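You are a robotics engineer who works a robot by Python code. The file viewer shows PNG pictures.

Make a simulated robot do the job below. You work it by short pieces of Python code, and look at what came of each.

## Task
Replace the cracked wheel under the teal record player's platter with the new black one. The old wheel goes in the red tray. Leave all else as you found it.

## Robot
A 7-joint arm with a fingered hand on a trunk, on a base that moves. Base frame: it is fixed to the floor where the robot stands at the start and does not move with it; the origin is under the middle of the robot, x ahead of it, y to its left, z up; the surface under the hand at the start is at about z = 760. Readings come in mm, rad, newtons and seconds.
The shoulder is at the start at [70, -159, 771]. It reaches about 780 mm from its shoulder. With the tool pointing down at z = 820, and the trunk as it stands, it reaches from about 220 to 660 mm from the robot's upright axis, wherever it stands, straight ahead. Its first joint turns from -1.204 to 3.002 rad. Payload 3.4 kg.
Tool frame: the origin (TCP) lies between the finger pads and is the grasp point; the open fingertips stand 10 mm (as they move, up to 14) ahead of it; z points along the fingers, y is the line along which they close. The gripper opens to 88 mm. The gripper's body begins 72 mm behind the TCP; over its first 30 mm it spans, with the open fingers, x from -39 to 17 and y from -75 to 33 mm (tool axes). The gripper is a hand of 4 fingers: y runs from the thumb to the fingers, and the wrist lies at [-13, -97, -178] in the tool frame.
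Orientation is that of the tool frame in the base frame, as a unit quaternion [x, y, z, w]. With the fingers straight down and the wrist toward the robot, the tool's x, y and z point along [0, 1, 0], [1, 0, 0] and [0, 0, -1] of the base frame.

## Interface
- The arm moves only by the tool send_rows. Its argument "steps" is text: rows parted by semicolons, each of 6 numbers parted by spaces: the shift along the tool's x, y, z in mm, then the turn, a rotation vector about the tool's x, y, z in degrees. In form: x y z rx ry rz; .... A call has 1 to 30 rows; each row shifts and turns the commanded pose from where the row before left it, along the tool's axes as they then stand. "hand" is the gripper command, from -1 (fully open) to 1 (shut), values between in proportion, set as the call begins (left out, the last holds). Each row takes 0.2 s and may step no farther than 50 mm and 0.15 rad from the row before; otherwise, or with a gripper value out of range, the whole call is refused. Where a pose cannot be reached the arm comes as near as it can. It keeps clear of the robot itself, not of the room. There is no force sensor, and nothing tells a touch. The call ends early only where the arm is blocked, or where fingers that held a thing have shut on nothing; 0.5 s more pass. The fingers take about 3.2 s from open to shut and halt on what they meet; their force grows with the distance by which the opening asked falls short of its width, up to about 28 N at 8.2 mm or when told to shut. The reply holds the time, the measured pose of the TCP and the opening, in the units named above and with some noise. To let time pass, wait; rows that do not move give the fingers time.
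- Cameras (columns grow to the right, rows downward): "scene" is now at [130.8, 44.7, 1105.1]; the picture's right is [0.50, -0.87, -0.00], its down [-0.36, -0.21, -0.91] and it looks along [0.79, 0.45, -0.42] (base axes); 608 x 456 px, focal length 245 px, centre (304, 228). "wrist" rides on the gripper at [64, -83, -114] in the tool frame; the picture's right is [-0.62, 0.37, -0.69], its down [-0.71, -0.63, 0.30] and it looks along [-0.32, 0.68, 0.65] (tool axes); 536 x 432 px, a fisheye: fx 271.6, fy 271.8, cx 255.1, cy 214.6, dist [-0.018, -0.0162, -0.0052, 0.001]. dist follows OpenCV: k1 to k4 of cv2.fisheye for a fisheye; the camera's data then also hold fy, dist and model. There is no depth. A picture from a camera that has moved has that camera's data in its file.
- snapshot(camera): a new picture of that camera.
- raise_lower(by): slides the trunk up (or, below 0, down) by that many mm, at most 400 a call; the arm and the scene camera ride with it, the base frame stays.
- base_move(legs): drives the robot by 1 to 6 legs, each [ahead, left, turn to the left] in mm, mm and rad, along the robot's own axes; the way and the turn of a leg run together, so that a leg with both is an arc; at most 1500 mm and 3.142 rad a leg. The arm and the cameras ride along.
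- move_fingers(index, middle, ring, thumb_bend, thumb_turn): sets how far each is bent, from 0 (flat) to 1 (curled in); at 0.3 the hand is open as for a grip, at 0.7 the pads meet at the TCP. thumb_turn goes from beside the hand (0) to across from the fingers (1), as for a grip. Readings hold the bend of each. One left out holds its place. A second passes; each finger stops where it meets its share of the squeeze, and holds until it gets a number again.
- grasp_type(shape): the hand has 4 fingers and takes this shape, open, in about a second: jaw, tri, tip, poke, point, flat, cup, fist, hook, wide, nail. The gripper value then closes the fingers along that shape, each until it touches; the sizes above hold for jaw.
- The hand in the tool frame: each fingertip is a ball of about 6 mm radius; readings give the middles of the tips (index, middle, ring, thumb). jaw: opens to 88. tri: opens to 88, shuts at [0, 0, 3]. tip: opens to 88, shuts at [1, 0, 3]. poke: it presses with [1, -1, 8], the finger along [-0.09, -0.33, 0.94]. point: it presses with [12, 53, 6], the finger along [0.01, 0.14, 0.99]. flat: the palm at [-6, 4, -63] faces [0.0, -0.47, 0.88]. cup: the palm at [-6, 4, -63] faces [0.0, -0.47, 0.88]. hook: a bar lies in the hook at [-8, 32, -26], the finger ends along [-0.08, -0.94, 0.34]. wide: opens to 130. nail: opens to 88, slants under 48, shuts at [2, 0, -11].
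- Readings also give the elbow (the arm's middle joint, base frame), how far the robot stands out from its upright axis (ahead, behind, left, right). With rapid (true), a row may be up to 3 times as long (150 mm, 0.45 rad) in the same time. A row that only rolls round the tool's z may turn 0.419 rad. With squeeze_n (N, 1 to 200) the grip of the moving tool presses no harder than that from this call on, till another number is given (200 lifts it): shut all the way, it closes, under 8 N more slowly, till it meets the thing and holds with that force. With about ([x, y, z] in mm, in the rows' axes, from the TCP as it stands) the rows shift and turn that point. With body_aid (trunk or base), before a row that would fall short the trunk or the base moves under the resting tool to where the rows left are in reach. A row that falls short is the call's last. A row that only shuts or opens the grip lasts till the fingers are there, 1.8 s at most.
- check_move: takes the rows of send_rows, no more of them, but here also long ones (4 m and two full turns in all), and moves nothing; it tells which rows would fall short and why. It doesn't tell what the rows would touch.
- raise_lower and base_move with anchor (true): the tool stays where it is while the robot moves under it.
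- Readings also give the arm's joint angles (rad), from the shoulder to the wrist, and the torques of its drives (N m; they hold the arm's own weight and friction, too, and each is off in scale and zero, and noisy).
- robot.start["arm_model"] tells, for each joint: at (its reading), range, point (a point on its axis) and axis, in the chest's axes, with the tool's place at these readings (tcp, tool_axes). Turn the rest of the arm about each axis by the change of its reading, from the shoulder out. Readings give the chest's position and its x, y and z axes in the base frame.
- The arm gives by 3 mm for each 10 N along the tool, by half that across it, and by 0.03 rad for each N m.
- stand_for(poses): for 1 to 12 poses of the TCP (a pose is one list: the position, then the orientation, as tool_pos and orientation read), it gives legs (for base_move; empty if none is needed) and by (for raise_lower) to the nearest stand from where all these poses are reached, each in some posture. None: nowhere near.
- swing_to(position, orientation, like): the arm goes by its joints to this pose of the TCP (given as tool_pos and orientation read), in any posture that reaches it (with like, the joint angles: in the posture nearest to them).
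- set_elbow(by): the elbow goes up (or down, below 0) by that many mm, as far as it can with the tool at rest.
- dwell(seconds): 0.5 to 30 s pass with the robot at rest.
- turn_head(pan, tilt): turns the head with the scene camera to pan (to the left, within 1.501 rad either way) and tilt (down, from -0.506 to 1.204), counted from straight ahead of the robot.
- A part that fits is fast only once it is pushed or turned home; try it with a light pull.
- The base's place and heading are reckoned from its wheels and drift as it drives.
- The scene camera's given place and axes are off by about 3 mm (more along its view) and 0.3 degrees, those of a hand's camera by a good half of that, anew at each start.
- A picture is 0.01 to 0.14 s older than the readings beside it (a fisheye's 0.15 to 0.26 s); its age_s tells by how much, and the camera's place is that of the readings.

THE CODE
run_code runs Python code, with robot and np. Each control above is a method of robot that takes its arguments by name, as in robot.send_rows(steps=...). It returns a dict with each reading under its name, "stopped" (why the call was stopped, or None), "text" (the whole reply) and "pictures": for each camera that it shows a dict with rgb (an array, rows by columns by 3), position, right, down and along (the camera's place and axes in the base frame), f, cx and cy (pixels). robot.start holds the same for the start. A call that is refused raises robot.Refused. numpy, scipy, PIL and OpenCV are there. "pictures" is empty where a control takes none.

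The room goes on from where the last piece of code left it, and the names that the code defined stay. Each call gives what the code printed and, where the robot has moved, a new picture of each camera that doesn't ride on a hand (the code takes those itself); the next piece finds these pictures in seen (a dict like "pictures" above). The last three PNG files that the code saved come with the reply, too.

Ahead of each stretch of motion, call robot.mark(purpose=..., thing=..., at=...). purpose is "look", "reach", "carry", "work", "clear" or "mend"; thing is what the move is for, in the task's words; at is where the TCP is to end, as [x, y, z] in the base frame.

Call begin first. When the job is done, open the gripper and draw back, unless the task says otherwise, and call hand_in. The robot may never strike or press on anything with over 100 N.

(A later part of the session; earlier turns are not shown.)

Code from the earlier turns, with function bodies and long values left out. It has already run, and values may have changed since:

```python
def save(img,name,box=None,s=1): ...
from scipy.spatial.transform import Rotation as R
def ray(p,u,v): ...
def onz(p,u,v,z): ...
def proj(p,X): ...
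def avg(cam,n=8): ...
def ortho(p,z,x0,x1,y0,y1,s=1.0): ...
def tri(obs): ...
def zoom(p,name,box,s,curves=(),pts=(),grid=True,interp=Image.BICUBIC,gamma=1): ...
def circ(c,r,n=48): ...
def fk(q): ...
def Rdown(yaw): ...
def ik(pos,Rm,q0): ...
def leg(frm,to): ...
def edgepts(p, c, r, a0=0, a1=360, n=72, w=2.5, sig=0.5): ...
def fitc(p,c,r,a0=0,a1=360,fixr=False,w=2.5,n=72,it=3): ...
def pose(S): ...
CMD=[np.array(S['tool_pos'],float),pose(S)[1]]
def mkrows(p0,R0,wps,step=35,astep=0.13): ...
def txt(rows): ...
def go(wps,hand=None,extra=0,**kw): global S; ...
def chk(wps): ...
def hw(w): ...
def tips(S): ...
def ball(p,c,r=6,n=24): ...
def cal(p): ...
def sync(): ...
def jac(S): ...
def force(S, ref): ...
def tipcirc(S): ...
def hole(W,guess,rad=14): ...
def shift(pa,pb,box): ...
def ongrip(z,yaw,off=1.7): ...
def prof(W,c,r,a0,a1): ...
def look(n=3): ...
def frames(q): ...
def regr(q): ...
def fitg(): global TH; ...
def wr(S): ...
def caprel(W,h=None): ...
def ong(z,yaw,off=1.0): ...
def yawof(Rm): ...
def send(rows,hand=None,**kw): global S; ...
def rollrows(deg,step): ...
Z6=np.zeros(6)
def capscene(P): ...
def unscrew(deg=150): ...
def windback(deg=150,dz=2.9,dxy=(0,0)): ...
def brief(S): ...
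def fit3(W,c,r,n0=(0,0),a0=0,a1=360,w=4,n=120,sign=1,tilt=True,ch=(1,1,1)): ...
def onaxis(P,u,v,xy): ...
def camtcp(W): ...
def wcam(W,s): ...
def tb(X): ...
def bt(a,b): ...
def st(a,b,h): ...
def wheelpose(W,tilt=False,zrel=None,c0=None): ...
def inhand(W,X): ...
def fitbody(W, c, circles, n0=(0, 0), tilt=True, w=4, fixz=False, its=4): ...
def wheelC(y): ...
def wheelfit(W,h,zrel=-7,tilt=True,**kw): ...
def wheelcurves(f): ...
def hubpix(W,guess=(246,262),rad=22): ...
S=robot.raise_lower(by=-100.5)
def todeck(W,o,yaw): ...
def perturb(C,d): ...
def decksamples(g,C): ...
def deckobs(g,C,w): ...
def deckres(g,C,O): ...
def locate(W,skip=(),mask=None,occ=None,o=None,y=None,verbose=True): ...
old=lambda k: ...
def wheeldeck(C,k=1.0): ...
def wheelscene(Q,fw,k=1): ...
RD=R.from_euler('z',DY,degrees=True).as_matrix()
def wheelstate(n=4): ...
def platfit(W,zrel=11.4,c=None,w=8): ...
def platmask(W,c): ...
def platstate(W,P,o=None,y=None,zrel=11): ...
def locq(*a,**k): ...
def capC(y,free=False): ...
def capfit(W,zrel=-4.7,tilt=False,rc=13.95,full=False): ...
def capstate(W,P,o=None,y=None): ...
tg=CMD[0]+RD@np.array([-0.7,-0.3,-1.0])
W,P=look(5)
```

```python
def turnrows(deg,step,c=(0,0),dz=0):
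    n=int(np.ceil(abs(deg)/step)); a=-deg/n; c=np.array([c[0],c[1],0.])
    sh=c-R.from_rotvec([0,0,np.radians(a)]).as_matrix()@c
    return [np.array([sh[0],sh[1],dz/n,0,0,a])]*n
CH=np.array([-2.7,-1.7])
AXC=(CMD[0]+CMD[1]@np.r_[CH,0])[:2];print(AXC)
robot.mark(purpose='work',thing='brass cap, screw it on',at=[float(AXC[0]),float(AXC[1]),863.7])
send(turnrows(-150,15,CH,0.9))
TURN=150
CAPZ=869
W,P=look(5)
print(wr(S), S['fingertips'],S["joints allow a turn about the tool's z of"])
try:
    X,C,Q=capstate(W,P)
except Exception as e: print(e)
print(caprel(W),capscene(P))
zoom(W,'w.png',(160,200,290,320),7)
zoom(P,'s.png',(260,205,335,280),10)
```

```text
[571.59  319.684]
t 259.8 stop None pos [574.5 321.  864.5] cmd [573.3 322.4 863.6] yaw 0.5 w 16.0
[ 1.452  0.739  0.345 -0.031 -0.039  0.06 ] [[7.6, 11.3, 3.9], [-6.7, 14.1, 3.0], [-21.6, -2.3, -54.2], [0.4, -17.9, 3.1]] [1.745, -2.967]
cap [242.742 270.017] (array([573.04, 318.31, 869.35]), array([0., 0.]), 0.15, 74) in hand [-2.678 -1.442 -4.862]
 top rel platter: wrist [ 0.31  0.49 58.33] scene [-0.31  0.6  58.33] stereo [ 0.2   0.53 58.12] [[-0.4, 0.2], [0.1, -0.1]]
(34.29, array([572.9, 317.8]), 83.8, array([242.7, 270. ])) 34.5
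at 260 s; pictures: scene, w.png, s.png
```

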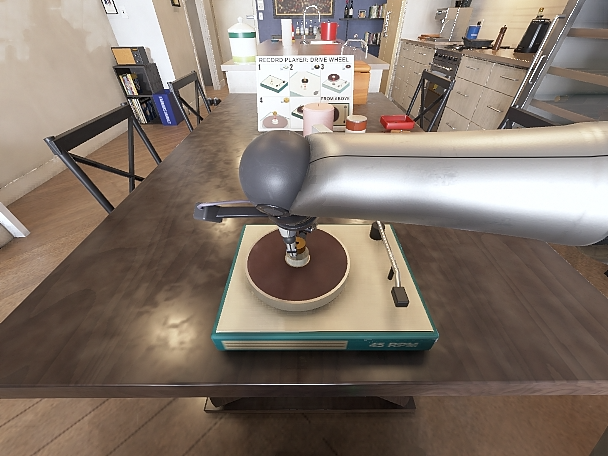

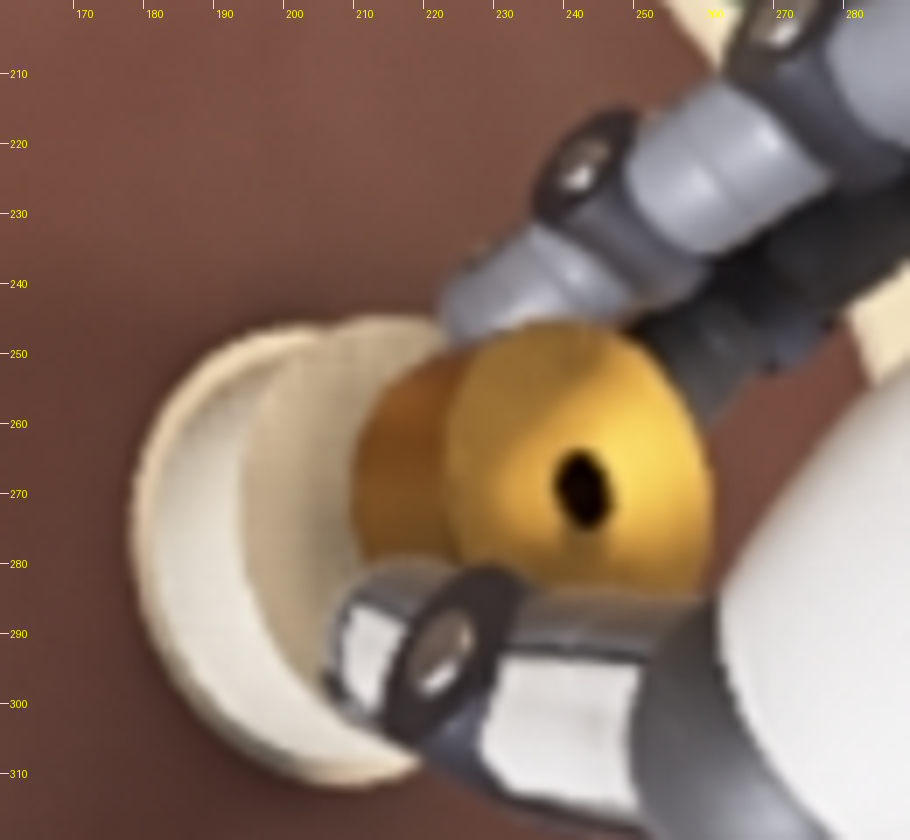

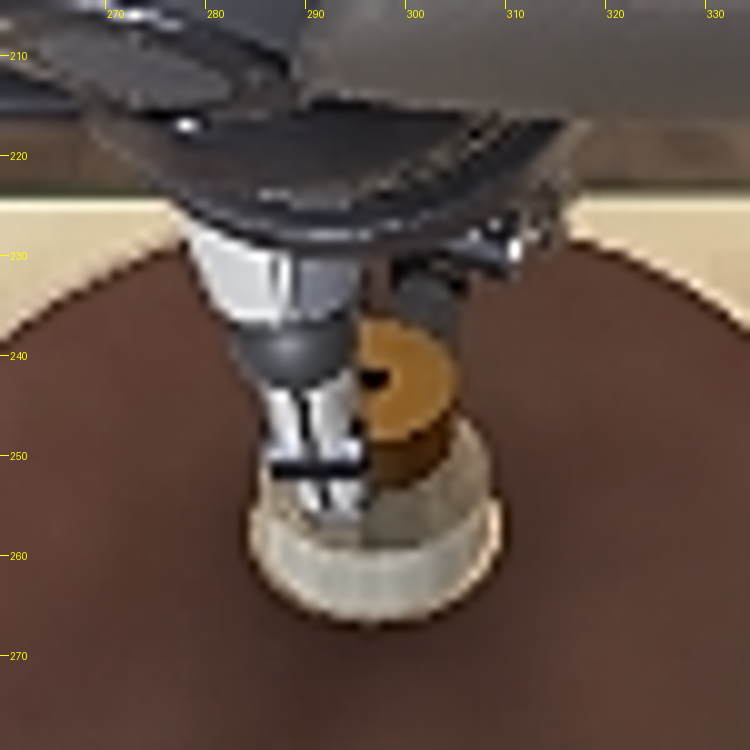

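```python
def stroke(dz=0.42,sq=12,deg=150,step=15,pre=0.0):
    global TURN,W,P
    send([Z6]*3+turnrows(150,19,CH,-pre),hand=hw(40))
    send([Z6],hand=1,squeeze_n=sq)
    f0=wr(S)
    send(turnrows(-deg,step,CH,dz+pre))
    TURN+=deg
    W,P=look(5)
    print('turn',TURN,'f0',f0.round(2),'f',wr(S).round(2),'\n   h',caprel(W),capscene(P))
stroke(pre=0.3)
stroke(pre=0.3)
zoom(W,'w.png',(160,200,290,320),7)
zoom(P,'s.png',(260,205,335,280),10)
```

```text
t 263.5 stop None pos [569.  316.9 864.5] cmd [568.8 318.2 863.9] yaw 150.2 w 39.0
t 265.3 stop None pos [569.  317.  864.1] cmd [568.8 318.2 863.9] yaw 150.1 w 18.4
t 268.0 stop None pos [575.7 321.5 863.5] cmd [573.3 322.4 863.2] yaw 0.1 w 16.7
turn 300 f0 [-1.57  1.29 -0.29 -0.02  0.01 -0.02] f [ 3.39  4.68  0.19 -0.03  0.    0.06] 
   h (33.96, array([573.8, 317.1]), 84.0, array([244.9, 271.8])) 34.17
t 271.8 stop None pos [570.5 316.1 861.6] cmd [568.8 318.2 863.5] yaw 150.0 w 40.0
t 273.7 stop None pos [570.6 315.9 862. ] cmd [568.8 318.2 863.5] yaw 150.0 w 18.4
t 276.3 stop None pos [574.2 323.2 861.8] cmd [573.3 322.4 862.8] yaw 0.3 w 16.7
turn 450 f0 [-1.53 -0.94 -1.2  -0.01 -0.01 -0.  ] f [ 4.02  7.96 -0.27 -0.02 -0.04  0.04] 
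   h (33.68, array([573.5, 317.6]), 84.0, array([249., 271.])) 33.53
at 276 s; pictures: scene, w.png, s.png
```

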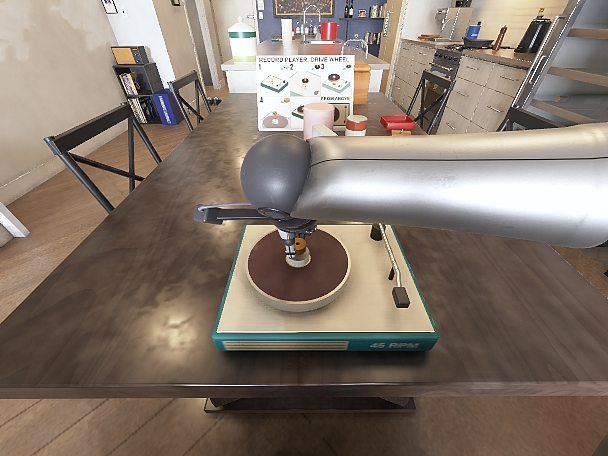

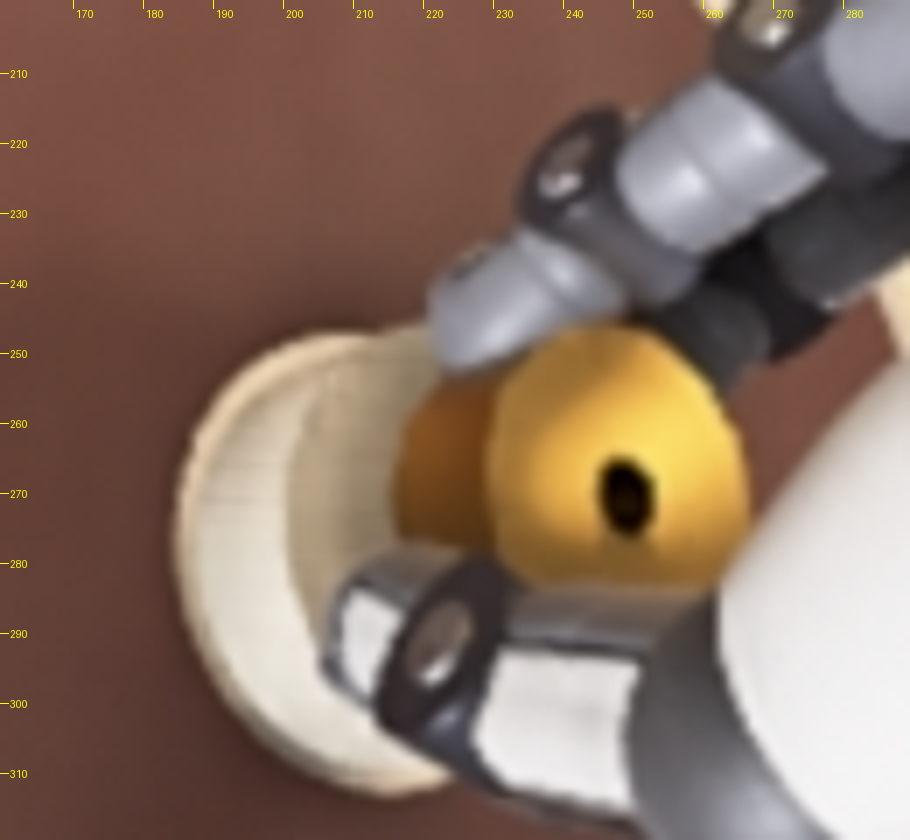

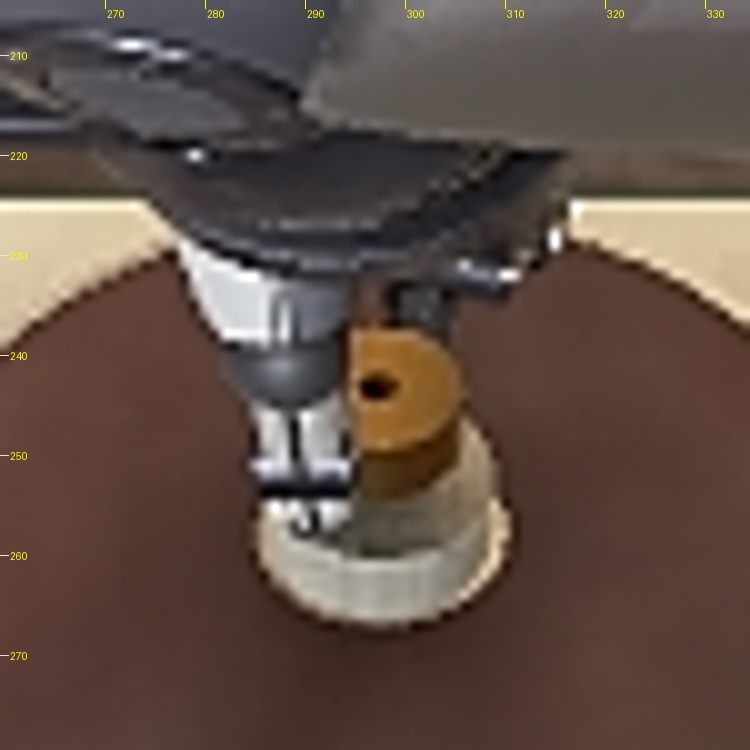

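```python
f=capfit(W,-6,rc=13.75)
print(tipcirc(S), S['fingertips'], S['robot x, y, heading'], S['chest position'])
X,C,Q=capstate(W,P)
```

```text
cap [248.961 270.984] (array([573.87, 317.91, 868.33]), array([0., 0.]), 0.15, 64) in hand [-5.205 -0.332 -6.598]
(array([-5.256, -0.903,  3.667]), np.float64(17.150765553889027), array([573.342, 317.986, 858.063])) [[7.9, 10.1, 3.9], [-7.5, 16.1, 4.3], [-20.4, -4.0, -54.4], [2.3, -16.3, 2.8]] [163.7, 226.7, 0.191] [163.1, 228.9, 830.5]
cap [248.931 270.901] (array([573.89, 317.9 , 868.31]), array([0., 0.]), 0.16, 64) in hand [-5.215 -0.312 -6.578]
 top rel platter: wrist [ 0.6   0.14 56.94] scene [ 0.16  0.62 56.94] stereo [ 0.16  0.57 57.28] [[-0.3, 0.2], [0.0, -0.2]]
at 276 s; pictures: none, as the robot has not moved
```

```python
AXC=np.array([572.2,319.2]);CH=np.array([-0.5,-0.3])
def backrows(z,yaw=150,step=19):
    p0,R0=CMD[0].copy(),CMD[1].copy();y0=yawof(R0)
    R1=Rdown(yaw);p1=np.r_[AXC,z]-R1@np.r_[CH,0]
    n=int(np.ceil(abs(yaw-y0)/step));rows=[];p,Rm=p0,R0
    for i in range(1,n+1):
        pn=p0+(p1-p0)*i/n;Rn=Rdown(y0+(yaw-y0)*i/n)
        rows.append(np.r_[Rm.T@(pn-p),np.degrees(R.from_matrix(Rm.T@Rn).as_rotvec())]);p,Rm=pn,Rn
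    return rows
def stroke(z,sq=12,deg=150,step=15):
    global TURN,W,P,CAPZ
    robot.mark(purpose='work',thing='brass cap, screw it on',at=[float(AXC[0]),float(AXC[1]),float(z-deg/360)])
    send([Z6]*3+backrows(z),hand=hw(40))
    send([Z6],hand=1,squeeze_n=sq)
    f0=wr(S)
    send(turnrows(-deg,step,CH,deg/360))
    TURN+=deg;CAPZ=z+4.6
    W,P=look(5)
    print('turn',TURN,'f0',f0.round(2),'f',wr(S).round(2),'\n   h',caprel(W),capscene(P),tipcirc(S)[0])
print(yawof(CMD[1]))
stroke(863.6)
stroke(863.2)
zoom(W,'w.png',(160,200,290,320),7)
zoom(P,'s.png',(260,205,335,280),10)
```

```text
3.3643615749933007e-14
t 280.0 stop None pos [571.1 317.3 861. ] cmd [571.7 318.9 863.6] yaw 150.4 w 40.7
t 281.8 stop None pos [571.  317.1 861. ] cmd [571.7 318.9 863.6] yaw 150.3 w 19.4
t 284.5 stop None pos [571.7 320.1 861.2] cmd [572.5 319.7 863.2] yaw 0.3 w 19.0
turn 600 f0 [-1.08 -0.3  -0.66  0.    0.01 -0.01] f [ 2.62  6.98 -1.54 -0.02 -0.03  0.05] 
   h (33.27, array([571.7, 318.1]), 83.5, array([244.9, 265.2])) 33.15 [-0.439  0.198  2.333]
t 288.1 stop None pos [571.1 316.1 862.9] cmd [571.7 318.9 863.2] yaw 150.1 w 40.0
t 290.0 stop None pos [570.6 316.5 862.8] cmd [571.7 318.9 863.2] yaw 150.0 w 19.8
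t 292.7 stop None pos [574.5 319.7 861.5] cmd [572.5 319.7 862.8] yaw 0.3 w 18.8
turn 750 f0 [-2.    1.11 -0.36 -0.02  0.01 -0.02] f [ 3.61  7.36 -0.52 -0.02  0.    0.03] 
   h (33.13, array([573.3, 318. ]), 83.2, array([243.1, 266.7])) 33.05 [-0.101 -0.783  3.2  ]
at 293 s; pictures: scene, w.png, s.png
```

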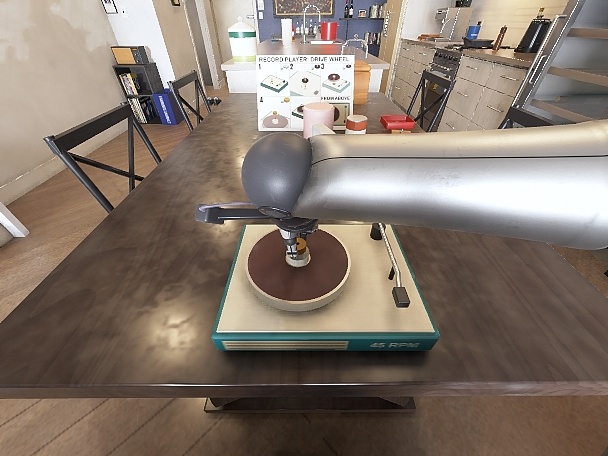

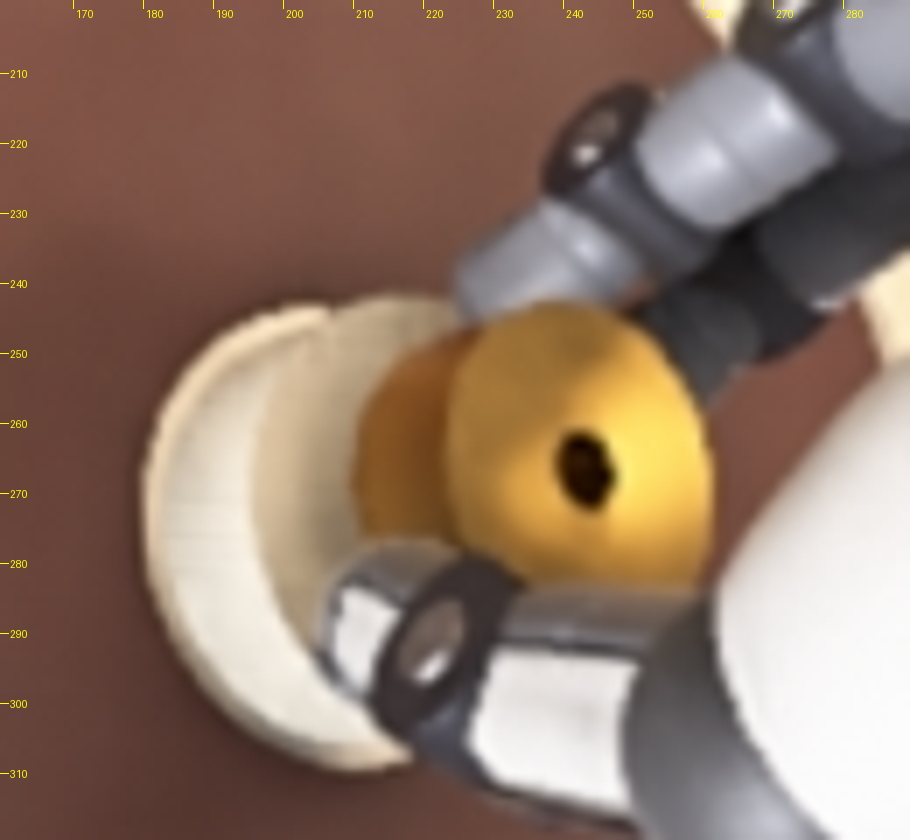

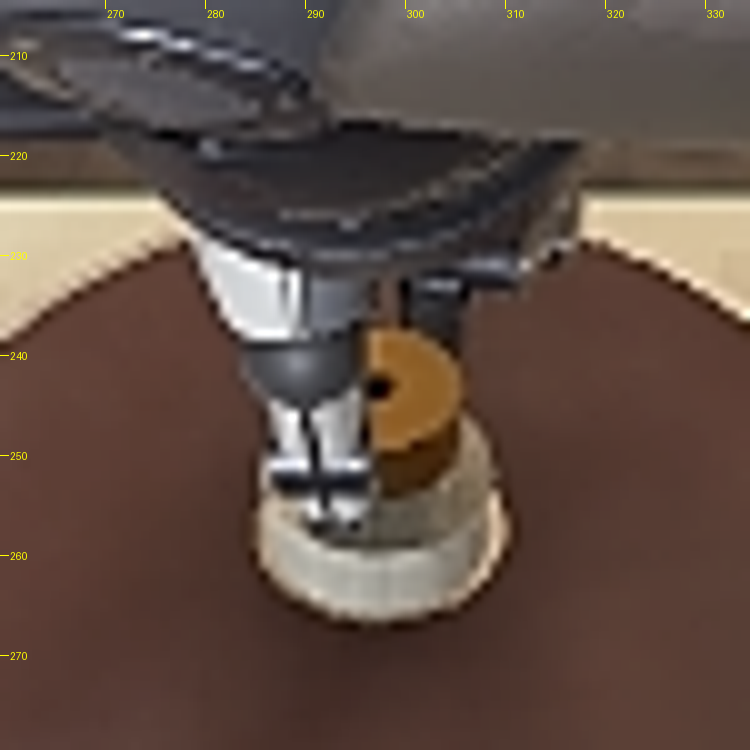

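```python
AXC=np.array([572.7,320.0]);CH=np.array([0.0,-0.2])
stroke(863.2)
print(capstate(W,P)[0])
stroke(862.8)
print(capstate(W,P)[0])
zoom(W,'w.png',(160,200,290,320),7)
zoom(P,'s.png',(260,205,335,280),10)
```

```text
t 296.4 stop None pos [572.6 317.3 862.7] cmd [572.5 320.1 863.2] yaw 150.3 w 39.9
t 298.2 stop None pos [572.1 317.3 862.8] cmd [572.5 320.1 863.2] yaw 150.3 w 19.2
t 300.9 stop None pos [573.9 320.5 863.1] cmd [572.9 320.  862.8] yaw 0.3 w 17.4
turn 900 f0 [-2.67  0.51 -0.38  0.01  0.01 -0.  ] f [ 1.75  6.5  -0.58 -0.01 -0.04  0.03] 
   h (32.3, array([573.6, 318.9]), 83.9, array([241. , 266.2])) 32.61 [-0.434 -0.085  3.233]
cap [241.034 266.21 ] (array([574.03, 319.12, 866.91]), array([0., 0.]), 0.2, 75) in hand [-1.375  0.128 -3.812]
 top rel platter: wrist [ 0.58  0.14 55.79] scene [ 0.21  0.48 55.79] stereo [ 0.26  0.43 56.  ] [[-0.3, 0.2], [0.0, -0.1]]
[ 0.258  0.429 55.996]
t 304.7 stop None pos [573.8 317.4 862.8] cmd [572.5 320.1 862.8] yaw 150.4 w 39.3
t 306.3 stop None pos [573.4 317.4 862.8] cmd [572.5 320.1 862.8] yaw 150.3 w 19.0
t 309.0 stop None pos [573.6 320.1 861.6] cmd [572.9 320.  862.4] yaw 0.3 w 19.5
turn 1050 f0 [-1.62  0.16 -0.61 -0.01 -0.   -0.01] f [-1.65  4.62 -2.8  -0.02 -0.02  0.02] 
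   h (31.91, array([572.4, 318.7]), 83.3, array([241.1, 266.4])) 32.37 [-0.163 -0.466  2.433]
cap [241.063 266.418] (array([572.95, 319.1 , 866.29]), array([0., 0.]), 0.15, 75) in hand [-0.983 -0.642 -4.695]
 top rel platter: wrist [ 0.26  0.73 56.1 ] scene [-0.46  0.49 56.1 ] stereo [ 0.45  0.44 55.45] [[-0.3, 0.2], [0.1, -0.1]]
[ 0.453  0.444 55.446]
at 309 s; pictures: scene, w.png, s.png
```

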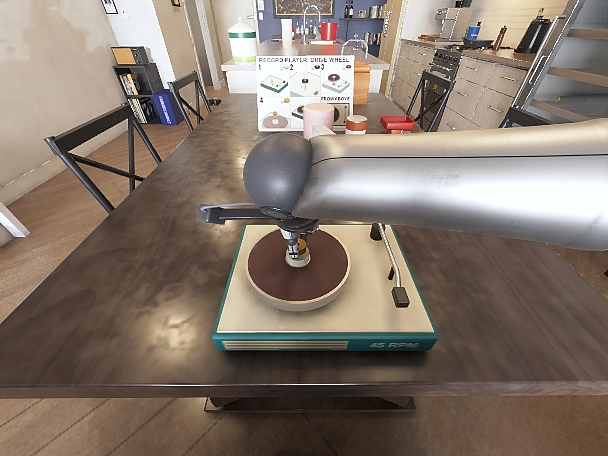

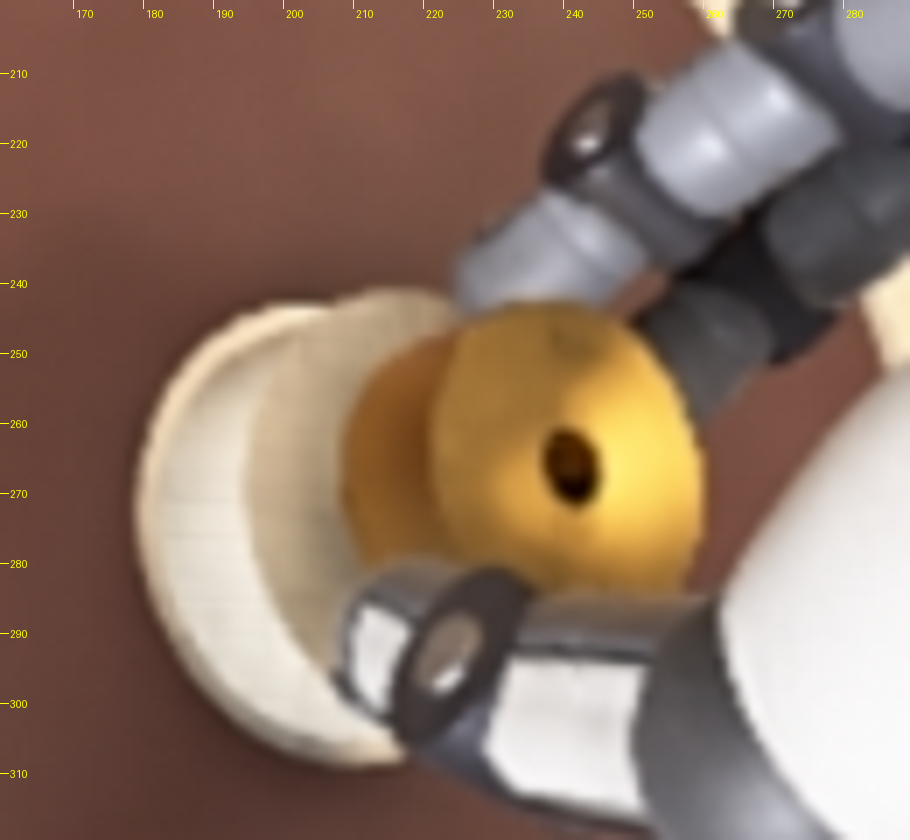

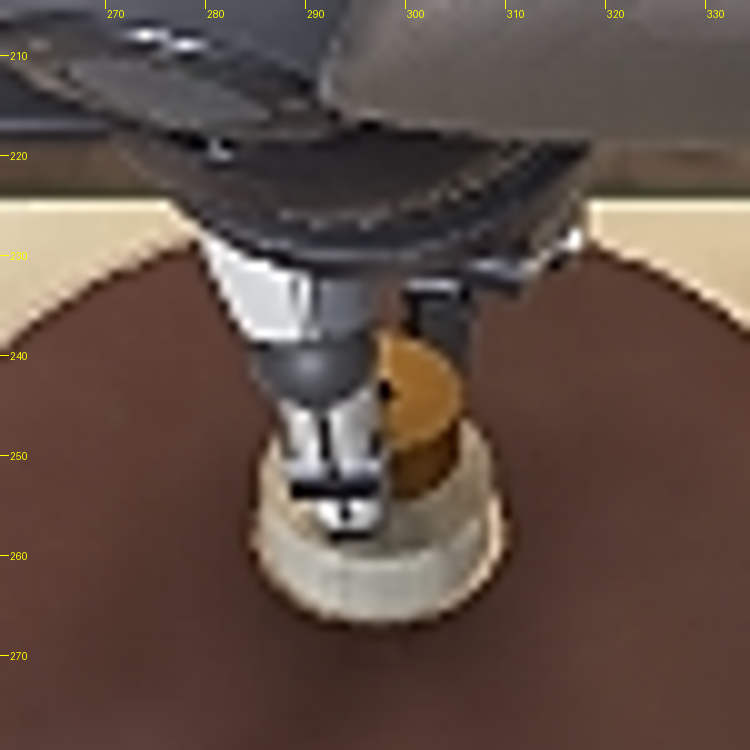

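```python
for z in (862.0,861.6,861.2):
    stroke(z)
    print(capstate(W,P)[0], S['fingertips'])
    if wr(S)[5]>0.09: break
zoom(W,'w.png',(160,200,290,320),7)
zoom(P,'s.png',(260,205,335,280),10)
```

```text
t 312.6 stop None pos [575.1 316.5 863.7] cmd [572.5 320.1 862. ] yaw 149.9 w 39.4
t 314.3 stop None pos [573.4 318.3 861.9] cmd [572.5 320.1 862. ] yaw 149.8 w 20.7
t 316.9 stop None pos [572.  317.8 861.6] cmd [572.9 320.  861.6] yaw 0.5 w 19.5
turn 1200 f0 [-1.75  1.65 -1.14 -0.02  0.   -0.02] f [-3.82  6.44 -2.5  -0.02 -0.01  0.04] 
   h (31.82, array([571.5, 316.8]), 83.1, array([241. , 265.5])) 32.12 [-0.724  0.299  2.967]
cap [241.017 265.499] (array([572.87, 316.1 , 864.55]), array([0., 0.]), 0.2, 74) in hand [-1.686  0.86  -2.961]
 top rel platter: wrist [ 0.71 -0.33 54.67] scene [ 0.48  0.58 54.67] stereo [-0.04  0.43 55.48] [[-0.4, 0.2], [0.1, -0.1]]
[-0.042  0.426 55.476] [[7.8, 15.2, 3.5], [-8.1, 15.8, 2.7], [-20.6, -4.1, -54.9], [0.8, -16.8, 2.7]]
t 320.6 stop None pos [574.9 316.7 862.8] cmd [572.5 320.1 861.6] yaw 150.2 w 39.9
t 323.2 stop None pos [573.9 317.1 863.3] cmd [572.5 320.1 861.6] yaw 150.1 w 22.3
t 325.8 stop None pos [573.4 316.4 863.7] cmd [572.9 320.  861.2] yaw 0.3 w 20.0
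turn 1350 f0 [-0.59  2.   -0.81 -0.    0.01 -0.03] f [-5.2   3.45 -4.74 -0.02 -0.01  0.03] 
   h (30.86, array([573.5, 316.4]), 84.2, array([237. , 263.7])) 31.43 [1.196 0.288 2.933]
cap [236.987 263.746] (array([573.76, 316.48, 865.71]), array([0., 0.]), 0.2, 70) in hand [ 0.092  0.38  -2.006]
 top rel platter: wrist [ 0.62 -0.37 53.97] scene [ 0.64  0.41 53.97] stereo [-0.05  0.31 54.8 ] [[-0.2, 0.1], [0.0, -0.1]]
[-0.05   0.307 54.8  ] [[8.3, 15.5, 3.5], [-7.9, 14.4, 3.4], [-20.8, -3.9, -55.8], [1.3, -16.5, 1.9]]
t 329.4 stop None pos [573.6 316.8 863.1] cmd [572.5 320.1 861.2] yaw 150.0 w 40.4
t 331.7 stop None pos [573.3 316.4 863.1] cmd [572.5 320.1 861.2] yaw 150.2 w 22.5
t 334.3 stop None pos [573.4 313.5 862.6] cmd [572.9 320.  860.8] yaw 0.3 w 19.6
turn 1500 f0 [-1.03 -1.12  0.44 -0.02  0.01 -0.  ] f [-4.74 -7.06 -2.64 -0.02  0.03  0.1 ] 
   h (31.19, array([572. , 317.9]), 83.6, array([232. , 260.4])) 31.06 [ 3.255 -0.243  1.433]
cap [231.941 260.26 ] (array([572.21, 318.  , 865.64]), array([0., 0.]), 0.2, 68) in hand [ 4.528 -1.169 -3.006]
 top rel platter: wrist [ 0.14  0.26 54.92] scene [-1.   -0.49 54.92] stereo [ 0.83 -0.51 53.43] [[-0.3, 0.2], [0.1, -0.1]]
[ 0.826 -0.507 53.432] [[7.6, 15.3, 3.1], [-7.6, 11.7, 0.9], [-20.9, -3.4, -54.7], [-5.5, -13.8, 0.3]]
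at 334 s; pictures: scene, w.png, s.png
```

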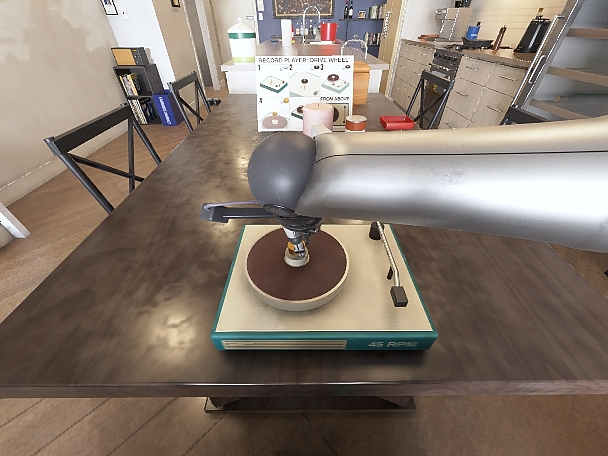

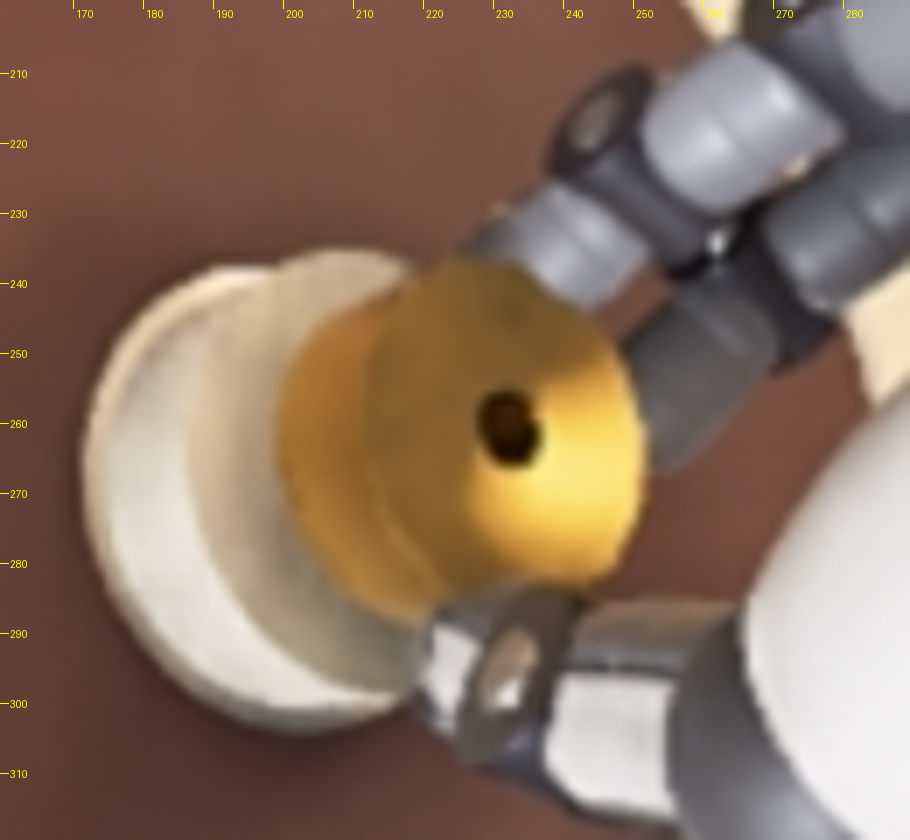

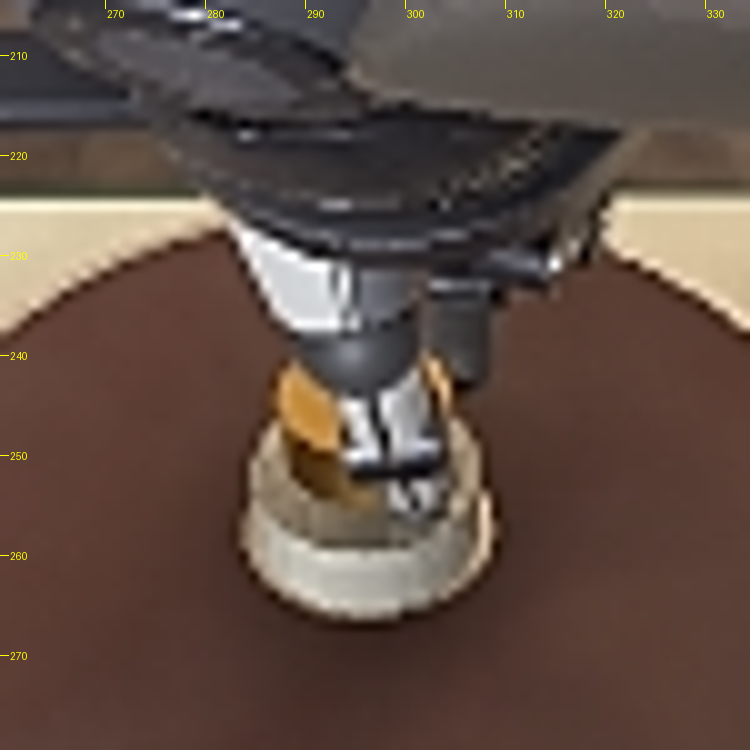

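```python
robot.mark(purpose='work',thing='brass cap, screw it on',at=[572.8,318.5,860.5])
send([Z6]*3+backrows(859.0),hand=hw(40))
W,P=look(6);CAPZ=865.5
print(wr(S),caprel(W),capscene(P))
print(capstate(W,P)[0])
capfit(W,-4.5,rc=13.75,full=True)
zoom(W,'w.png',(160,200,290,320),7)
zoom(P,'s.png',(260,205,335,280),10)
```

```text
t 338.0 stop None pos [576.4 316.5 861.8] cmd [572.5 320.1 859. ] yaw 150.3 w 40.6
[-0.186  0.617  0.168 -0.025 -0.017 -0.049] (30.67, array([572.8, 318.9]), 83.9, array([242.8, 260. ])) 30.82
cap [242.837 259.98 ] (array([573.37, 318.49, 865.86]), array([0., 0.]), 0.19, 72) in hand [-0.229  3.625 -4.054]
 top rel platter: wrist [ 0.42 -0.35 54.66] scene [-0.26  0.18 54.66] stereo [ 0.31  0.19 54.09] [[0.0, 0.0], [0.0, 0.0]]
[ 0.308  0.195 54.093]
cap [242.837 259.98 ] (array([573.56, 318.05, 866.3 ]), array([0., 0.]), 0.15, 101) in hand [ 0.059  3.243 -4.494]
at 338 s; pictures: scene, w.png, s.png
```

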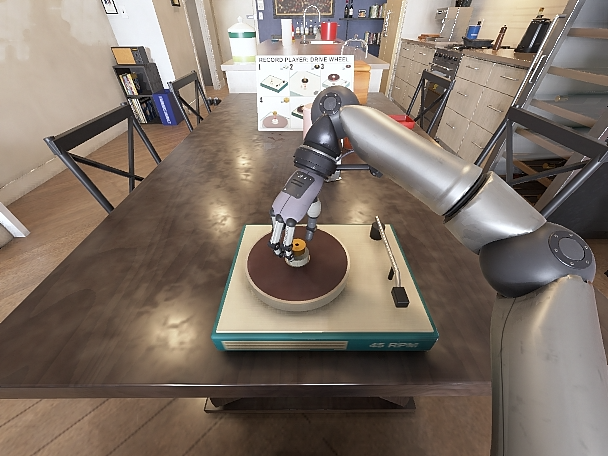

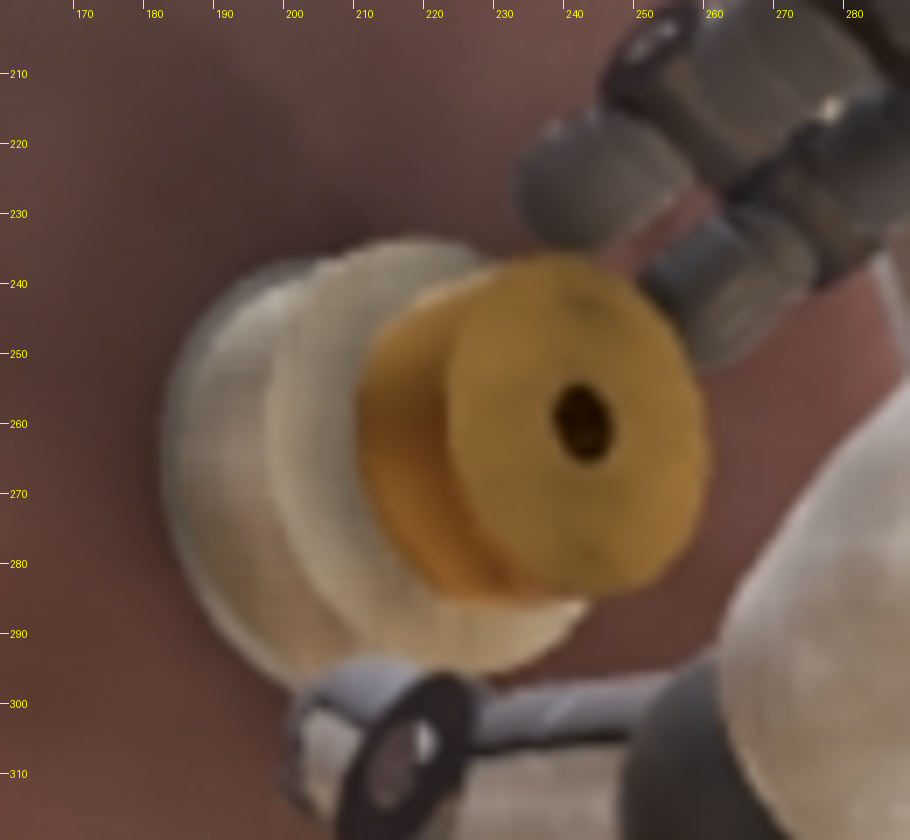

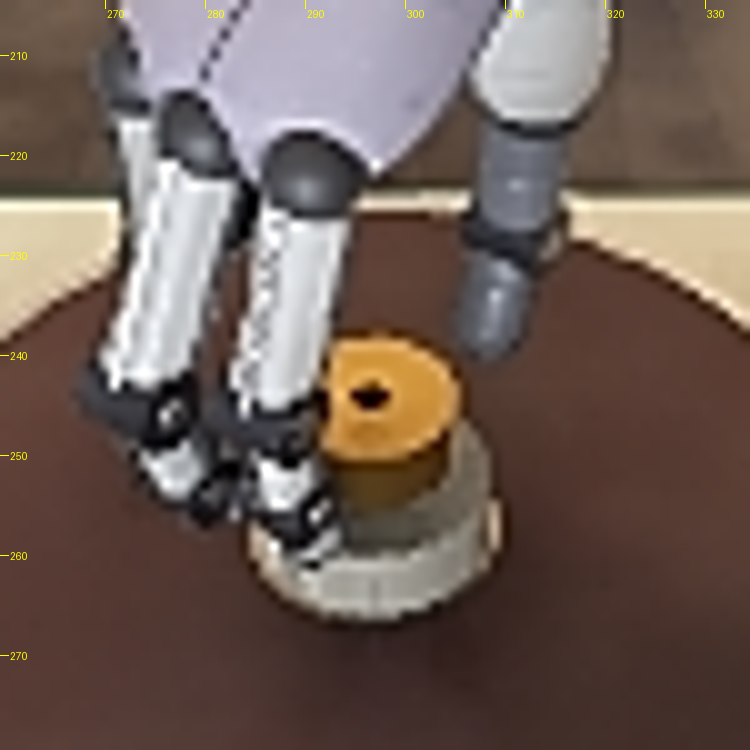

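```python
send([np.array([0.8,3.4,0.6,0,0,0.]),Z6],hand=1,squeeze_n=24)
def st():
    f=wr(S);cc=tipcirc(S);r=(cc[2]-pose(S)[0])/1000
    mz=f[5]-(r[0]*f[1]-r[1]*f[0])
    print('   f',f.round(3),'Mz axis %.3f'%mz,'c',cc[0].round(1),S['fingertips'],S['joint torques']);return mz
st()
W,P=look(3);capfit(W,-4.5,rc=13.75)
zoom(W,'w.png',(160,200,290,320),7)
```

```text
t 338.9 stop None pos [572.4 318.5 861.7] cmd [569.2 321.1 858.4] yaw 150.3 w 24.3
   f [-0.599  0.602  0.207  0.012  0.013  0.025] Mz axis 0.025 c [-0.3 -0.2  2.7] [[6.8, 17.0, 3.3], [-7.5, 17.0, 2.7], [-20.9, -5.5, -46.5], [-0.2, -18.9, 2.2]] [11.59, -0.11, 5.96, -1.91, 0.16, 0.12, 0.27]
cap [241.739 266.355] (array([572.89, 320.43, 865.08]), array([0., 0.]), 0.15, 72) in hand [-1.915  0.526 -3.383]
at 339 s; pictures: scene, w.png
```

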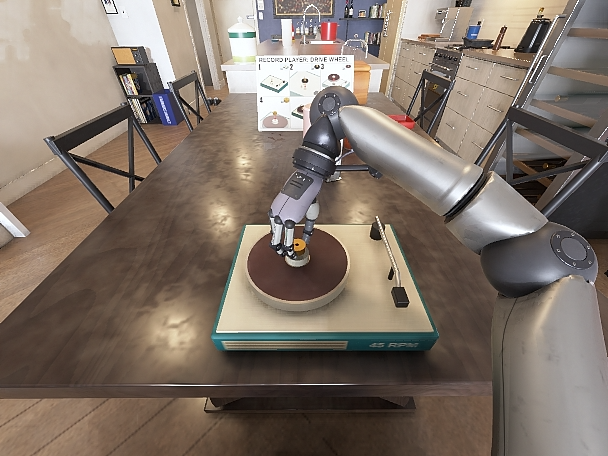

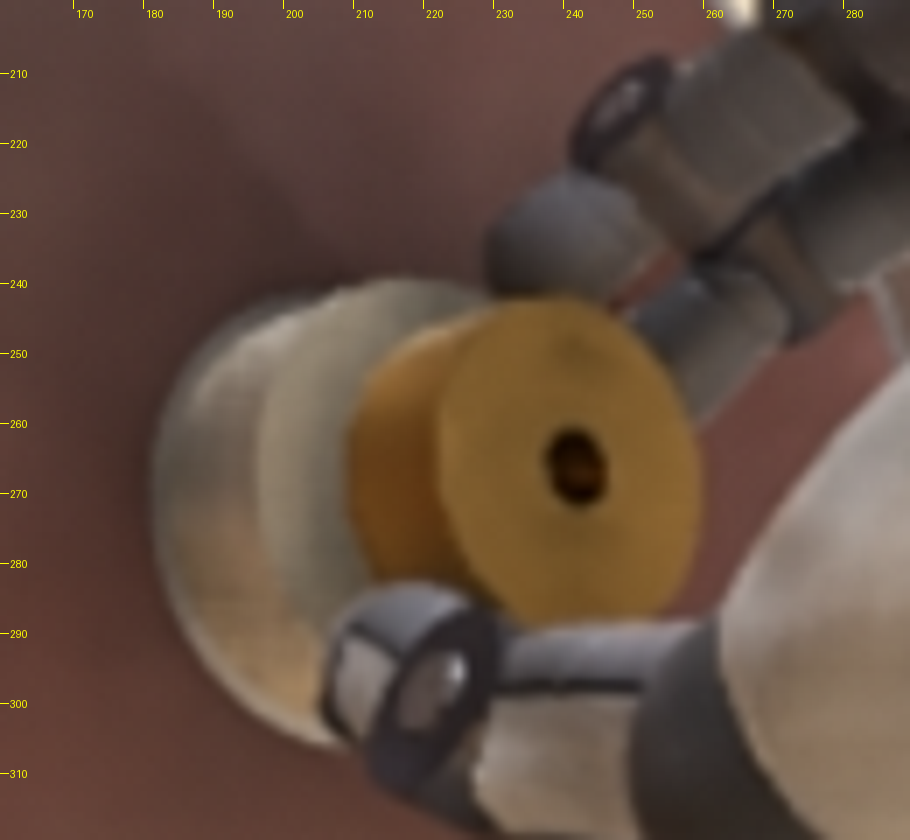

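```python
send([Z6],hand=1,squeeze_n=24); m0=st()
W,P=look(3);capfit(W,-4.5,rc=13.75);W0=W
CH=np.array([-0.8,-0.2]);done=0
while done<150:
    send(turnrows(-30,10,CH,30/360));done+=30;TURN+=30
    m=st()
    if m>0.14 or np.linalg.norm(wr(S)[:3])>13: break
W,P=look(5)
print(done,caprel(W),capscene(P))
zoom(W0,'w0.png',(160,200,290,320),7)
zoom(W,'w.png',(160,200,290,320),7)
zoom(P,'s.png',(260,205,335,280),10)
```

```text
t 339.9 stop None pos [572.3 317.  861.4] cmd [569.2 321.1 858.4] yaw 150.3 w 19.6
   f [-0.378 -1.185 -0.492  0.003  0.004  0.014] Mz axis 0.014 c [-1.3  0.5  2.7] [[8.7, 13.9, 2.6], [-7.7, 16.0, 3.0], [-21.6, -5.0, -51.0], [0.2, -16.1, 2.5]] [11.53, -0.68, 6.43, -1.95, 0.36, 0.46, 0.23]
cap [242.503 266.351] (array([572.8 , 319.47, 864.86]), array([0., 0.]), 0.15, 70) in hand [-2.389  0.785 -3.464]
t 341.4 stop None pos [570.5 315.1 861.3] cmd [569.  321.5 858.3] yaw 120.6 w 16.5
   f [-3.874 -4.267  0.263  0.055 -0.014  0.145] Mz axis 0.148 c [-3.7  0.7  2.2] [[9.1, 11.4, 2.7], [-9.5, 16.3, 3.3], [-22.1, -3.9, -55.0], [-6.3, -15.7, 0.7]] [10.33, -1.31, 6.48, -3.12, -0.32, 1.43, 0.28]
30 (30.61, array([572.7, 318.3]), 83.9, array([245.1, 266.9])) 31.25
at 341 s; pictures: scene, w0.png, w.png, s.png
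```

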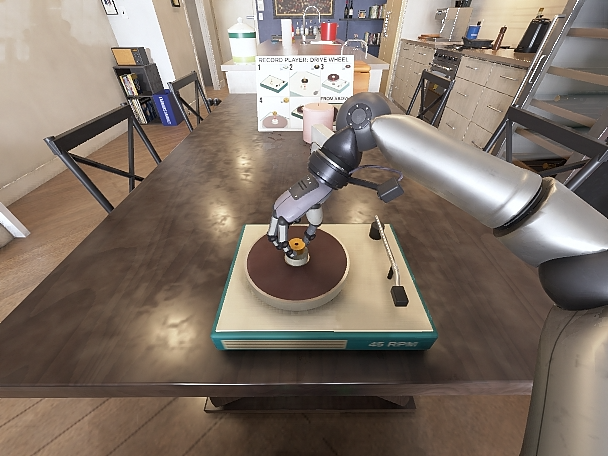

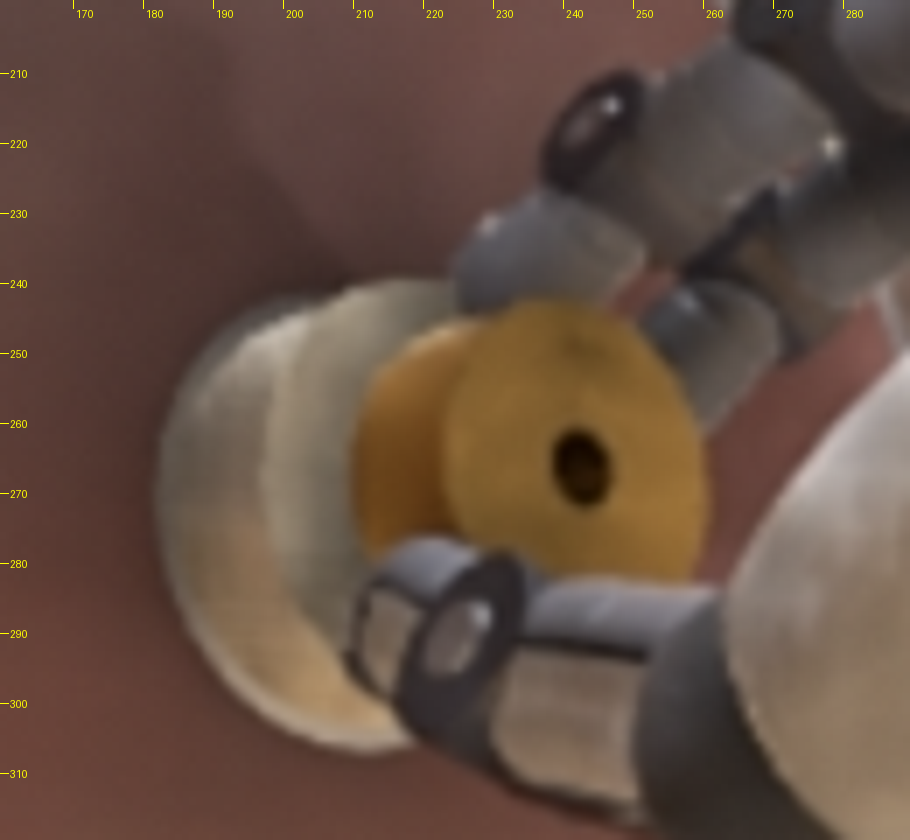

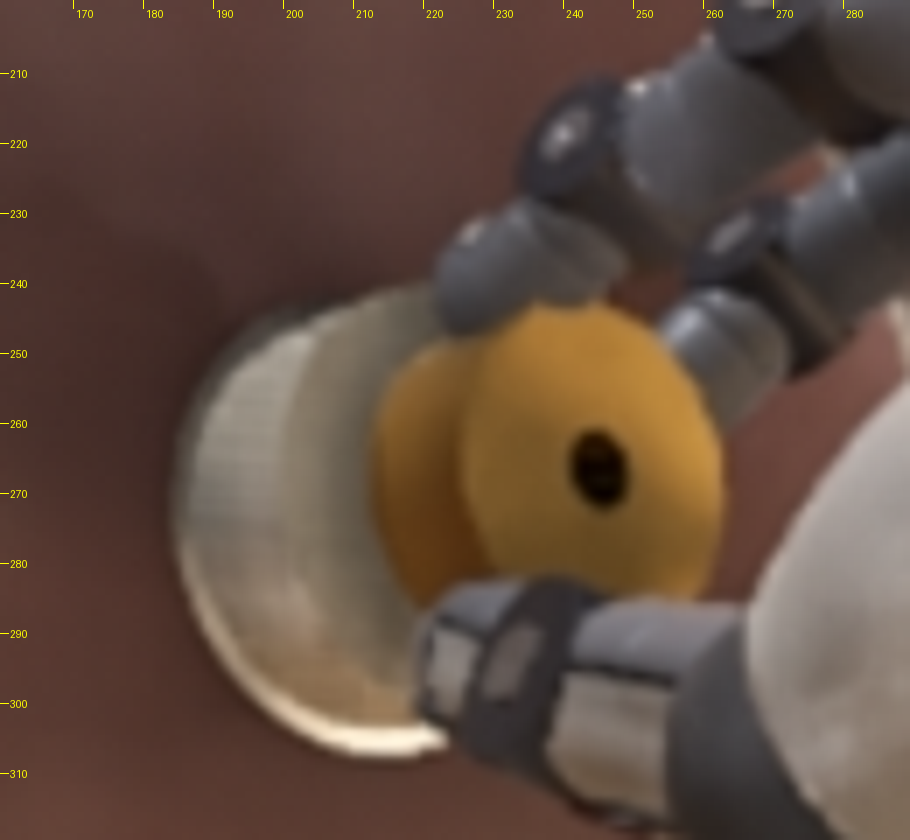

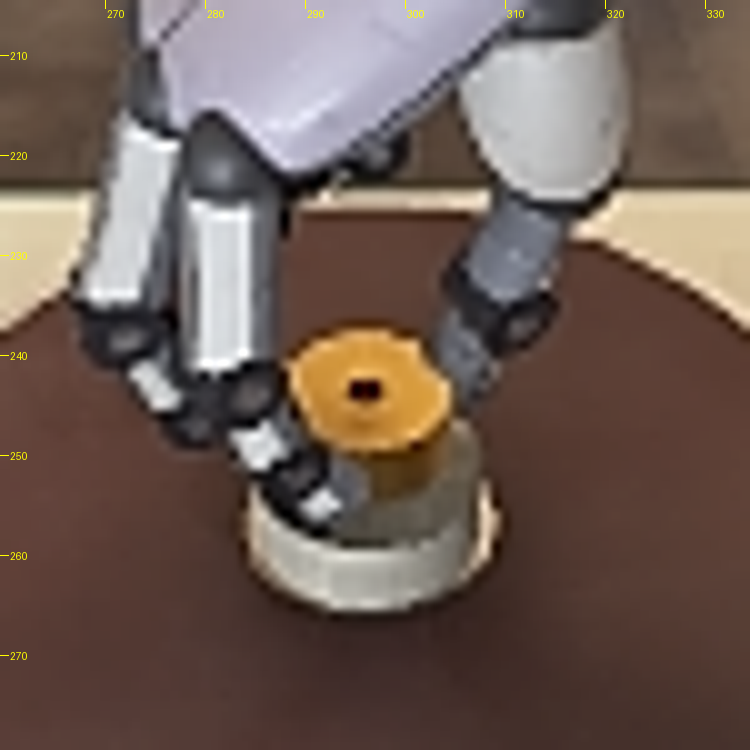

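```python
W1=W
CH=np.array([-2.5,0.3])
send(turnrows(-20,6.7,CH,0.05),hand=1,squeeze_n=200);TURN+=20
m=st()
W,P=look(6)
print(caprel(W),capscene(P));print(capstate(W,P)[0])
zoom(W,'w.png',(160,200,290,320),7)
zoom(P,'s.png',(260,205,335,280),10)
```

```text
t 342.5 stop None pos [573.1 318.1 861.3] cmd [568.6 322.3 858.3] yaw 100.6 w 14.7
   f [ 1.303  2.464 -0.753  0.044 -0.05   0.222] Mz axis 0.223 c [ 1.1 -0.4  2.5] [[10.0, 13.1, 3.0], [-1.9, 15.5, 3.1], [-22.1, -3.9, -55.0], [-6.6, -14.6, 1.3]] [10.48, -0.58, 6.47, -2.35, 0.23, 0.02, 0.56]
(30.87, array([573.8, 319.1]), 84.0, array([241.8, 264.9])) 30.81
cap [241.818 264.9  ] (array([573.56, 317.9 , 866.69]), array([0., 0.]), 0.25, 75) in hand [-0.44  -0.251 -5.39 ]
 top rel platter: wrist [-0.29 -0.9  55.54] scene [-1.44  0.63 55.54] stereo [ 1.01  0.77 53.21] [[-0.1, 0.0], [-0.0, -0.0]]
[ 1.007  0.774 53.215]
at 343 s; pictures: scene, w.png, s.png
```

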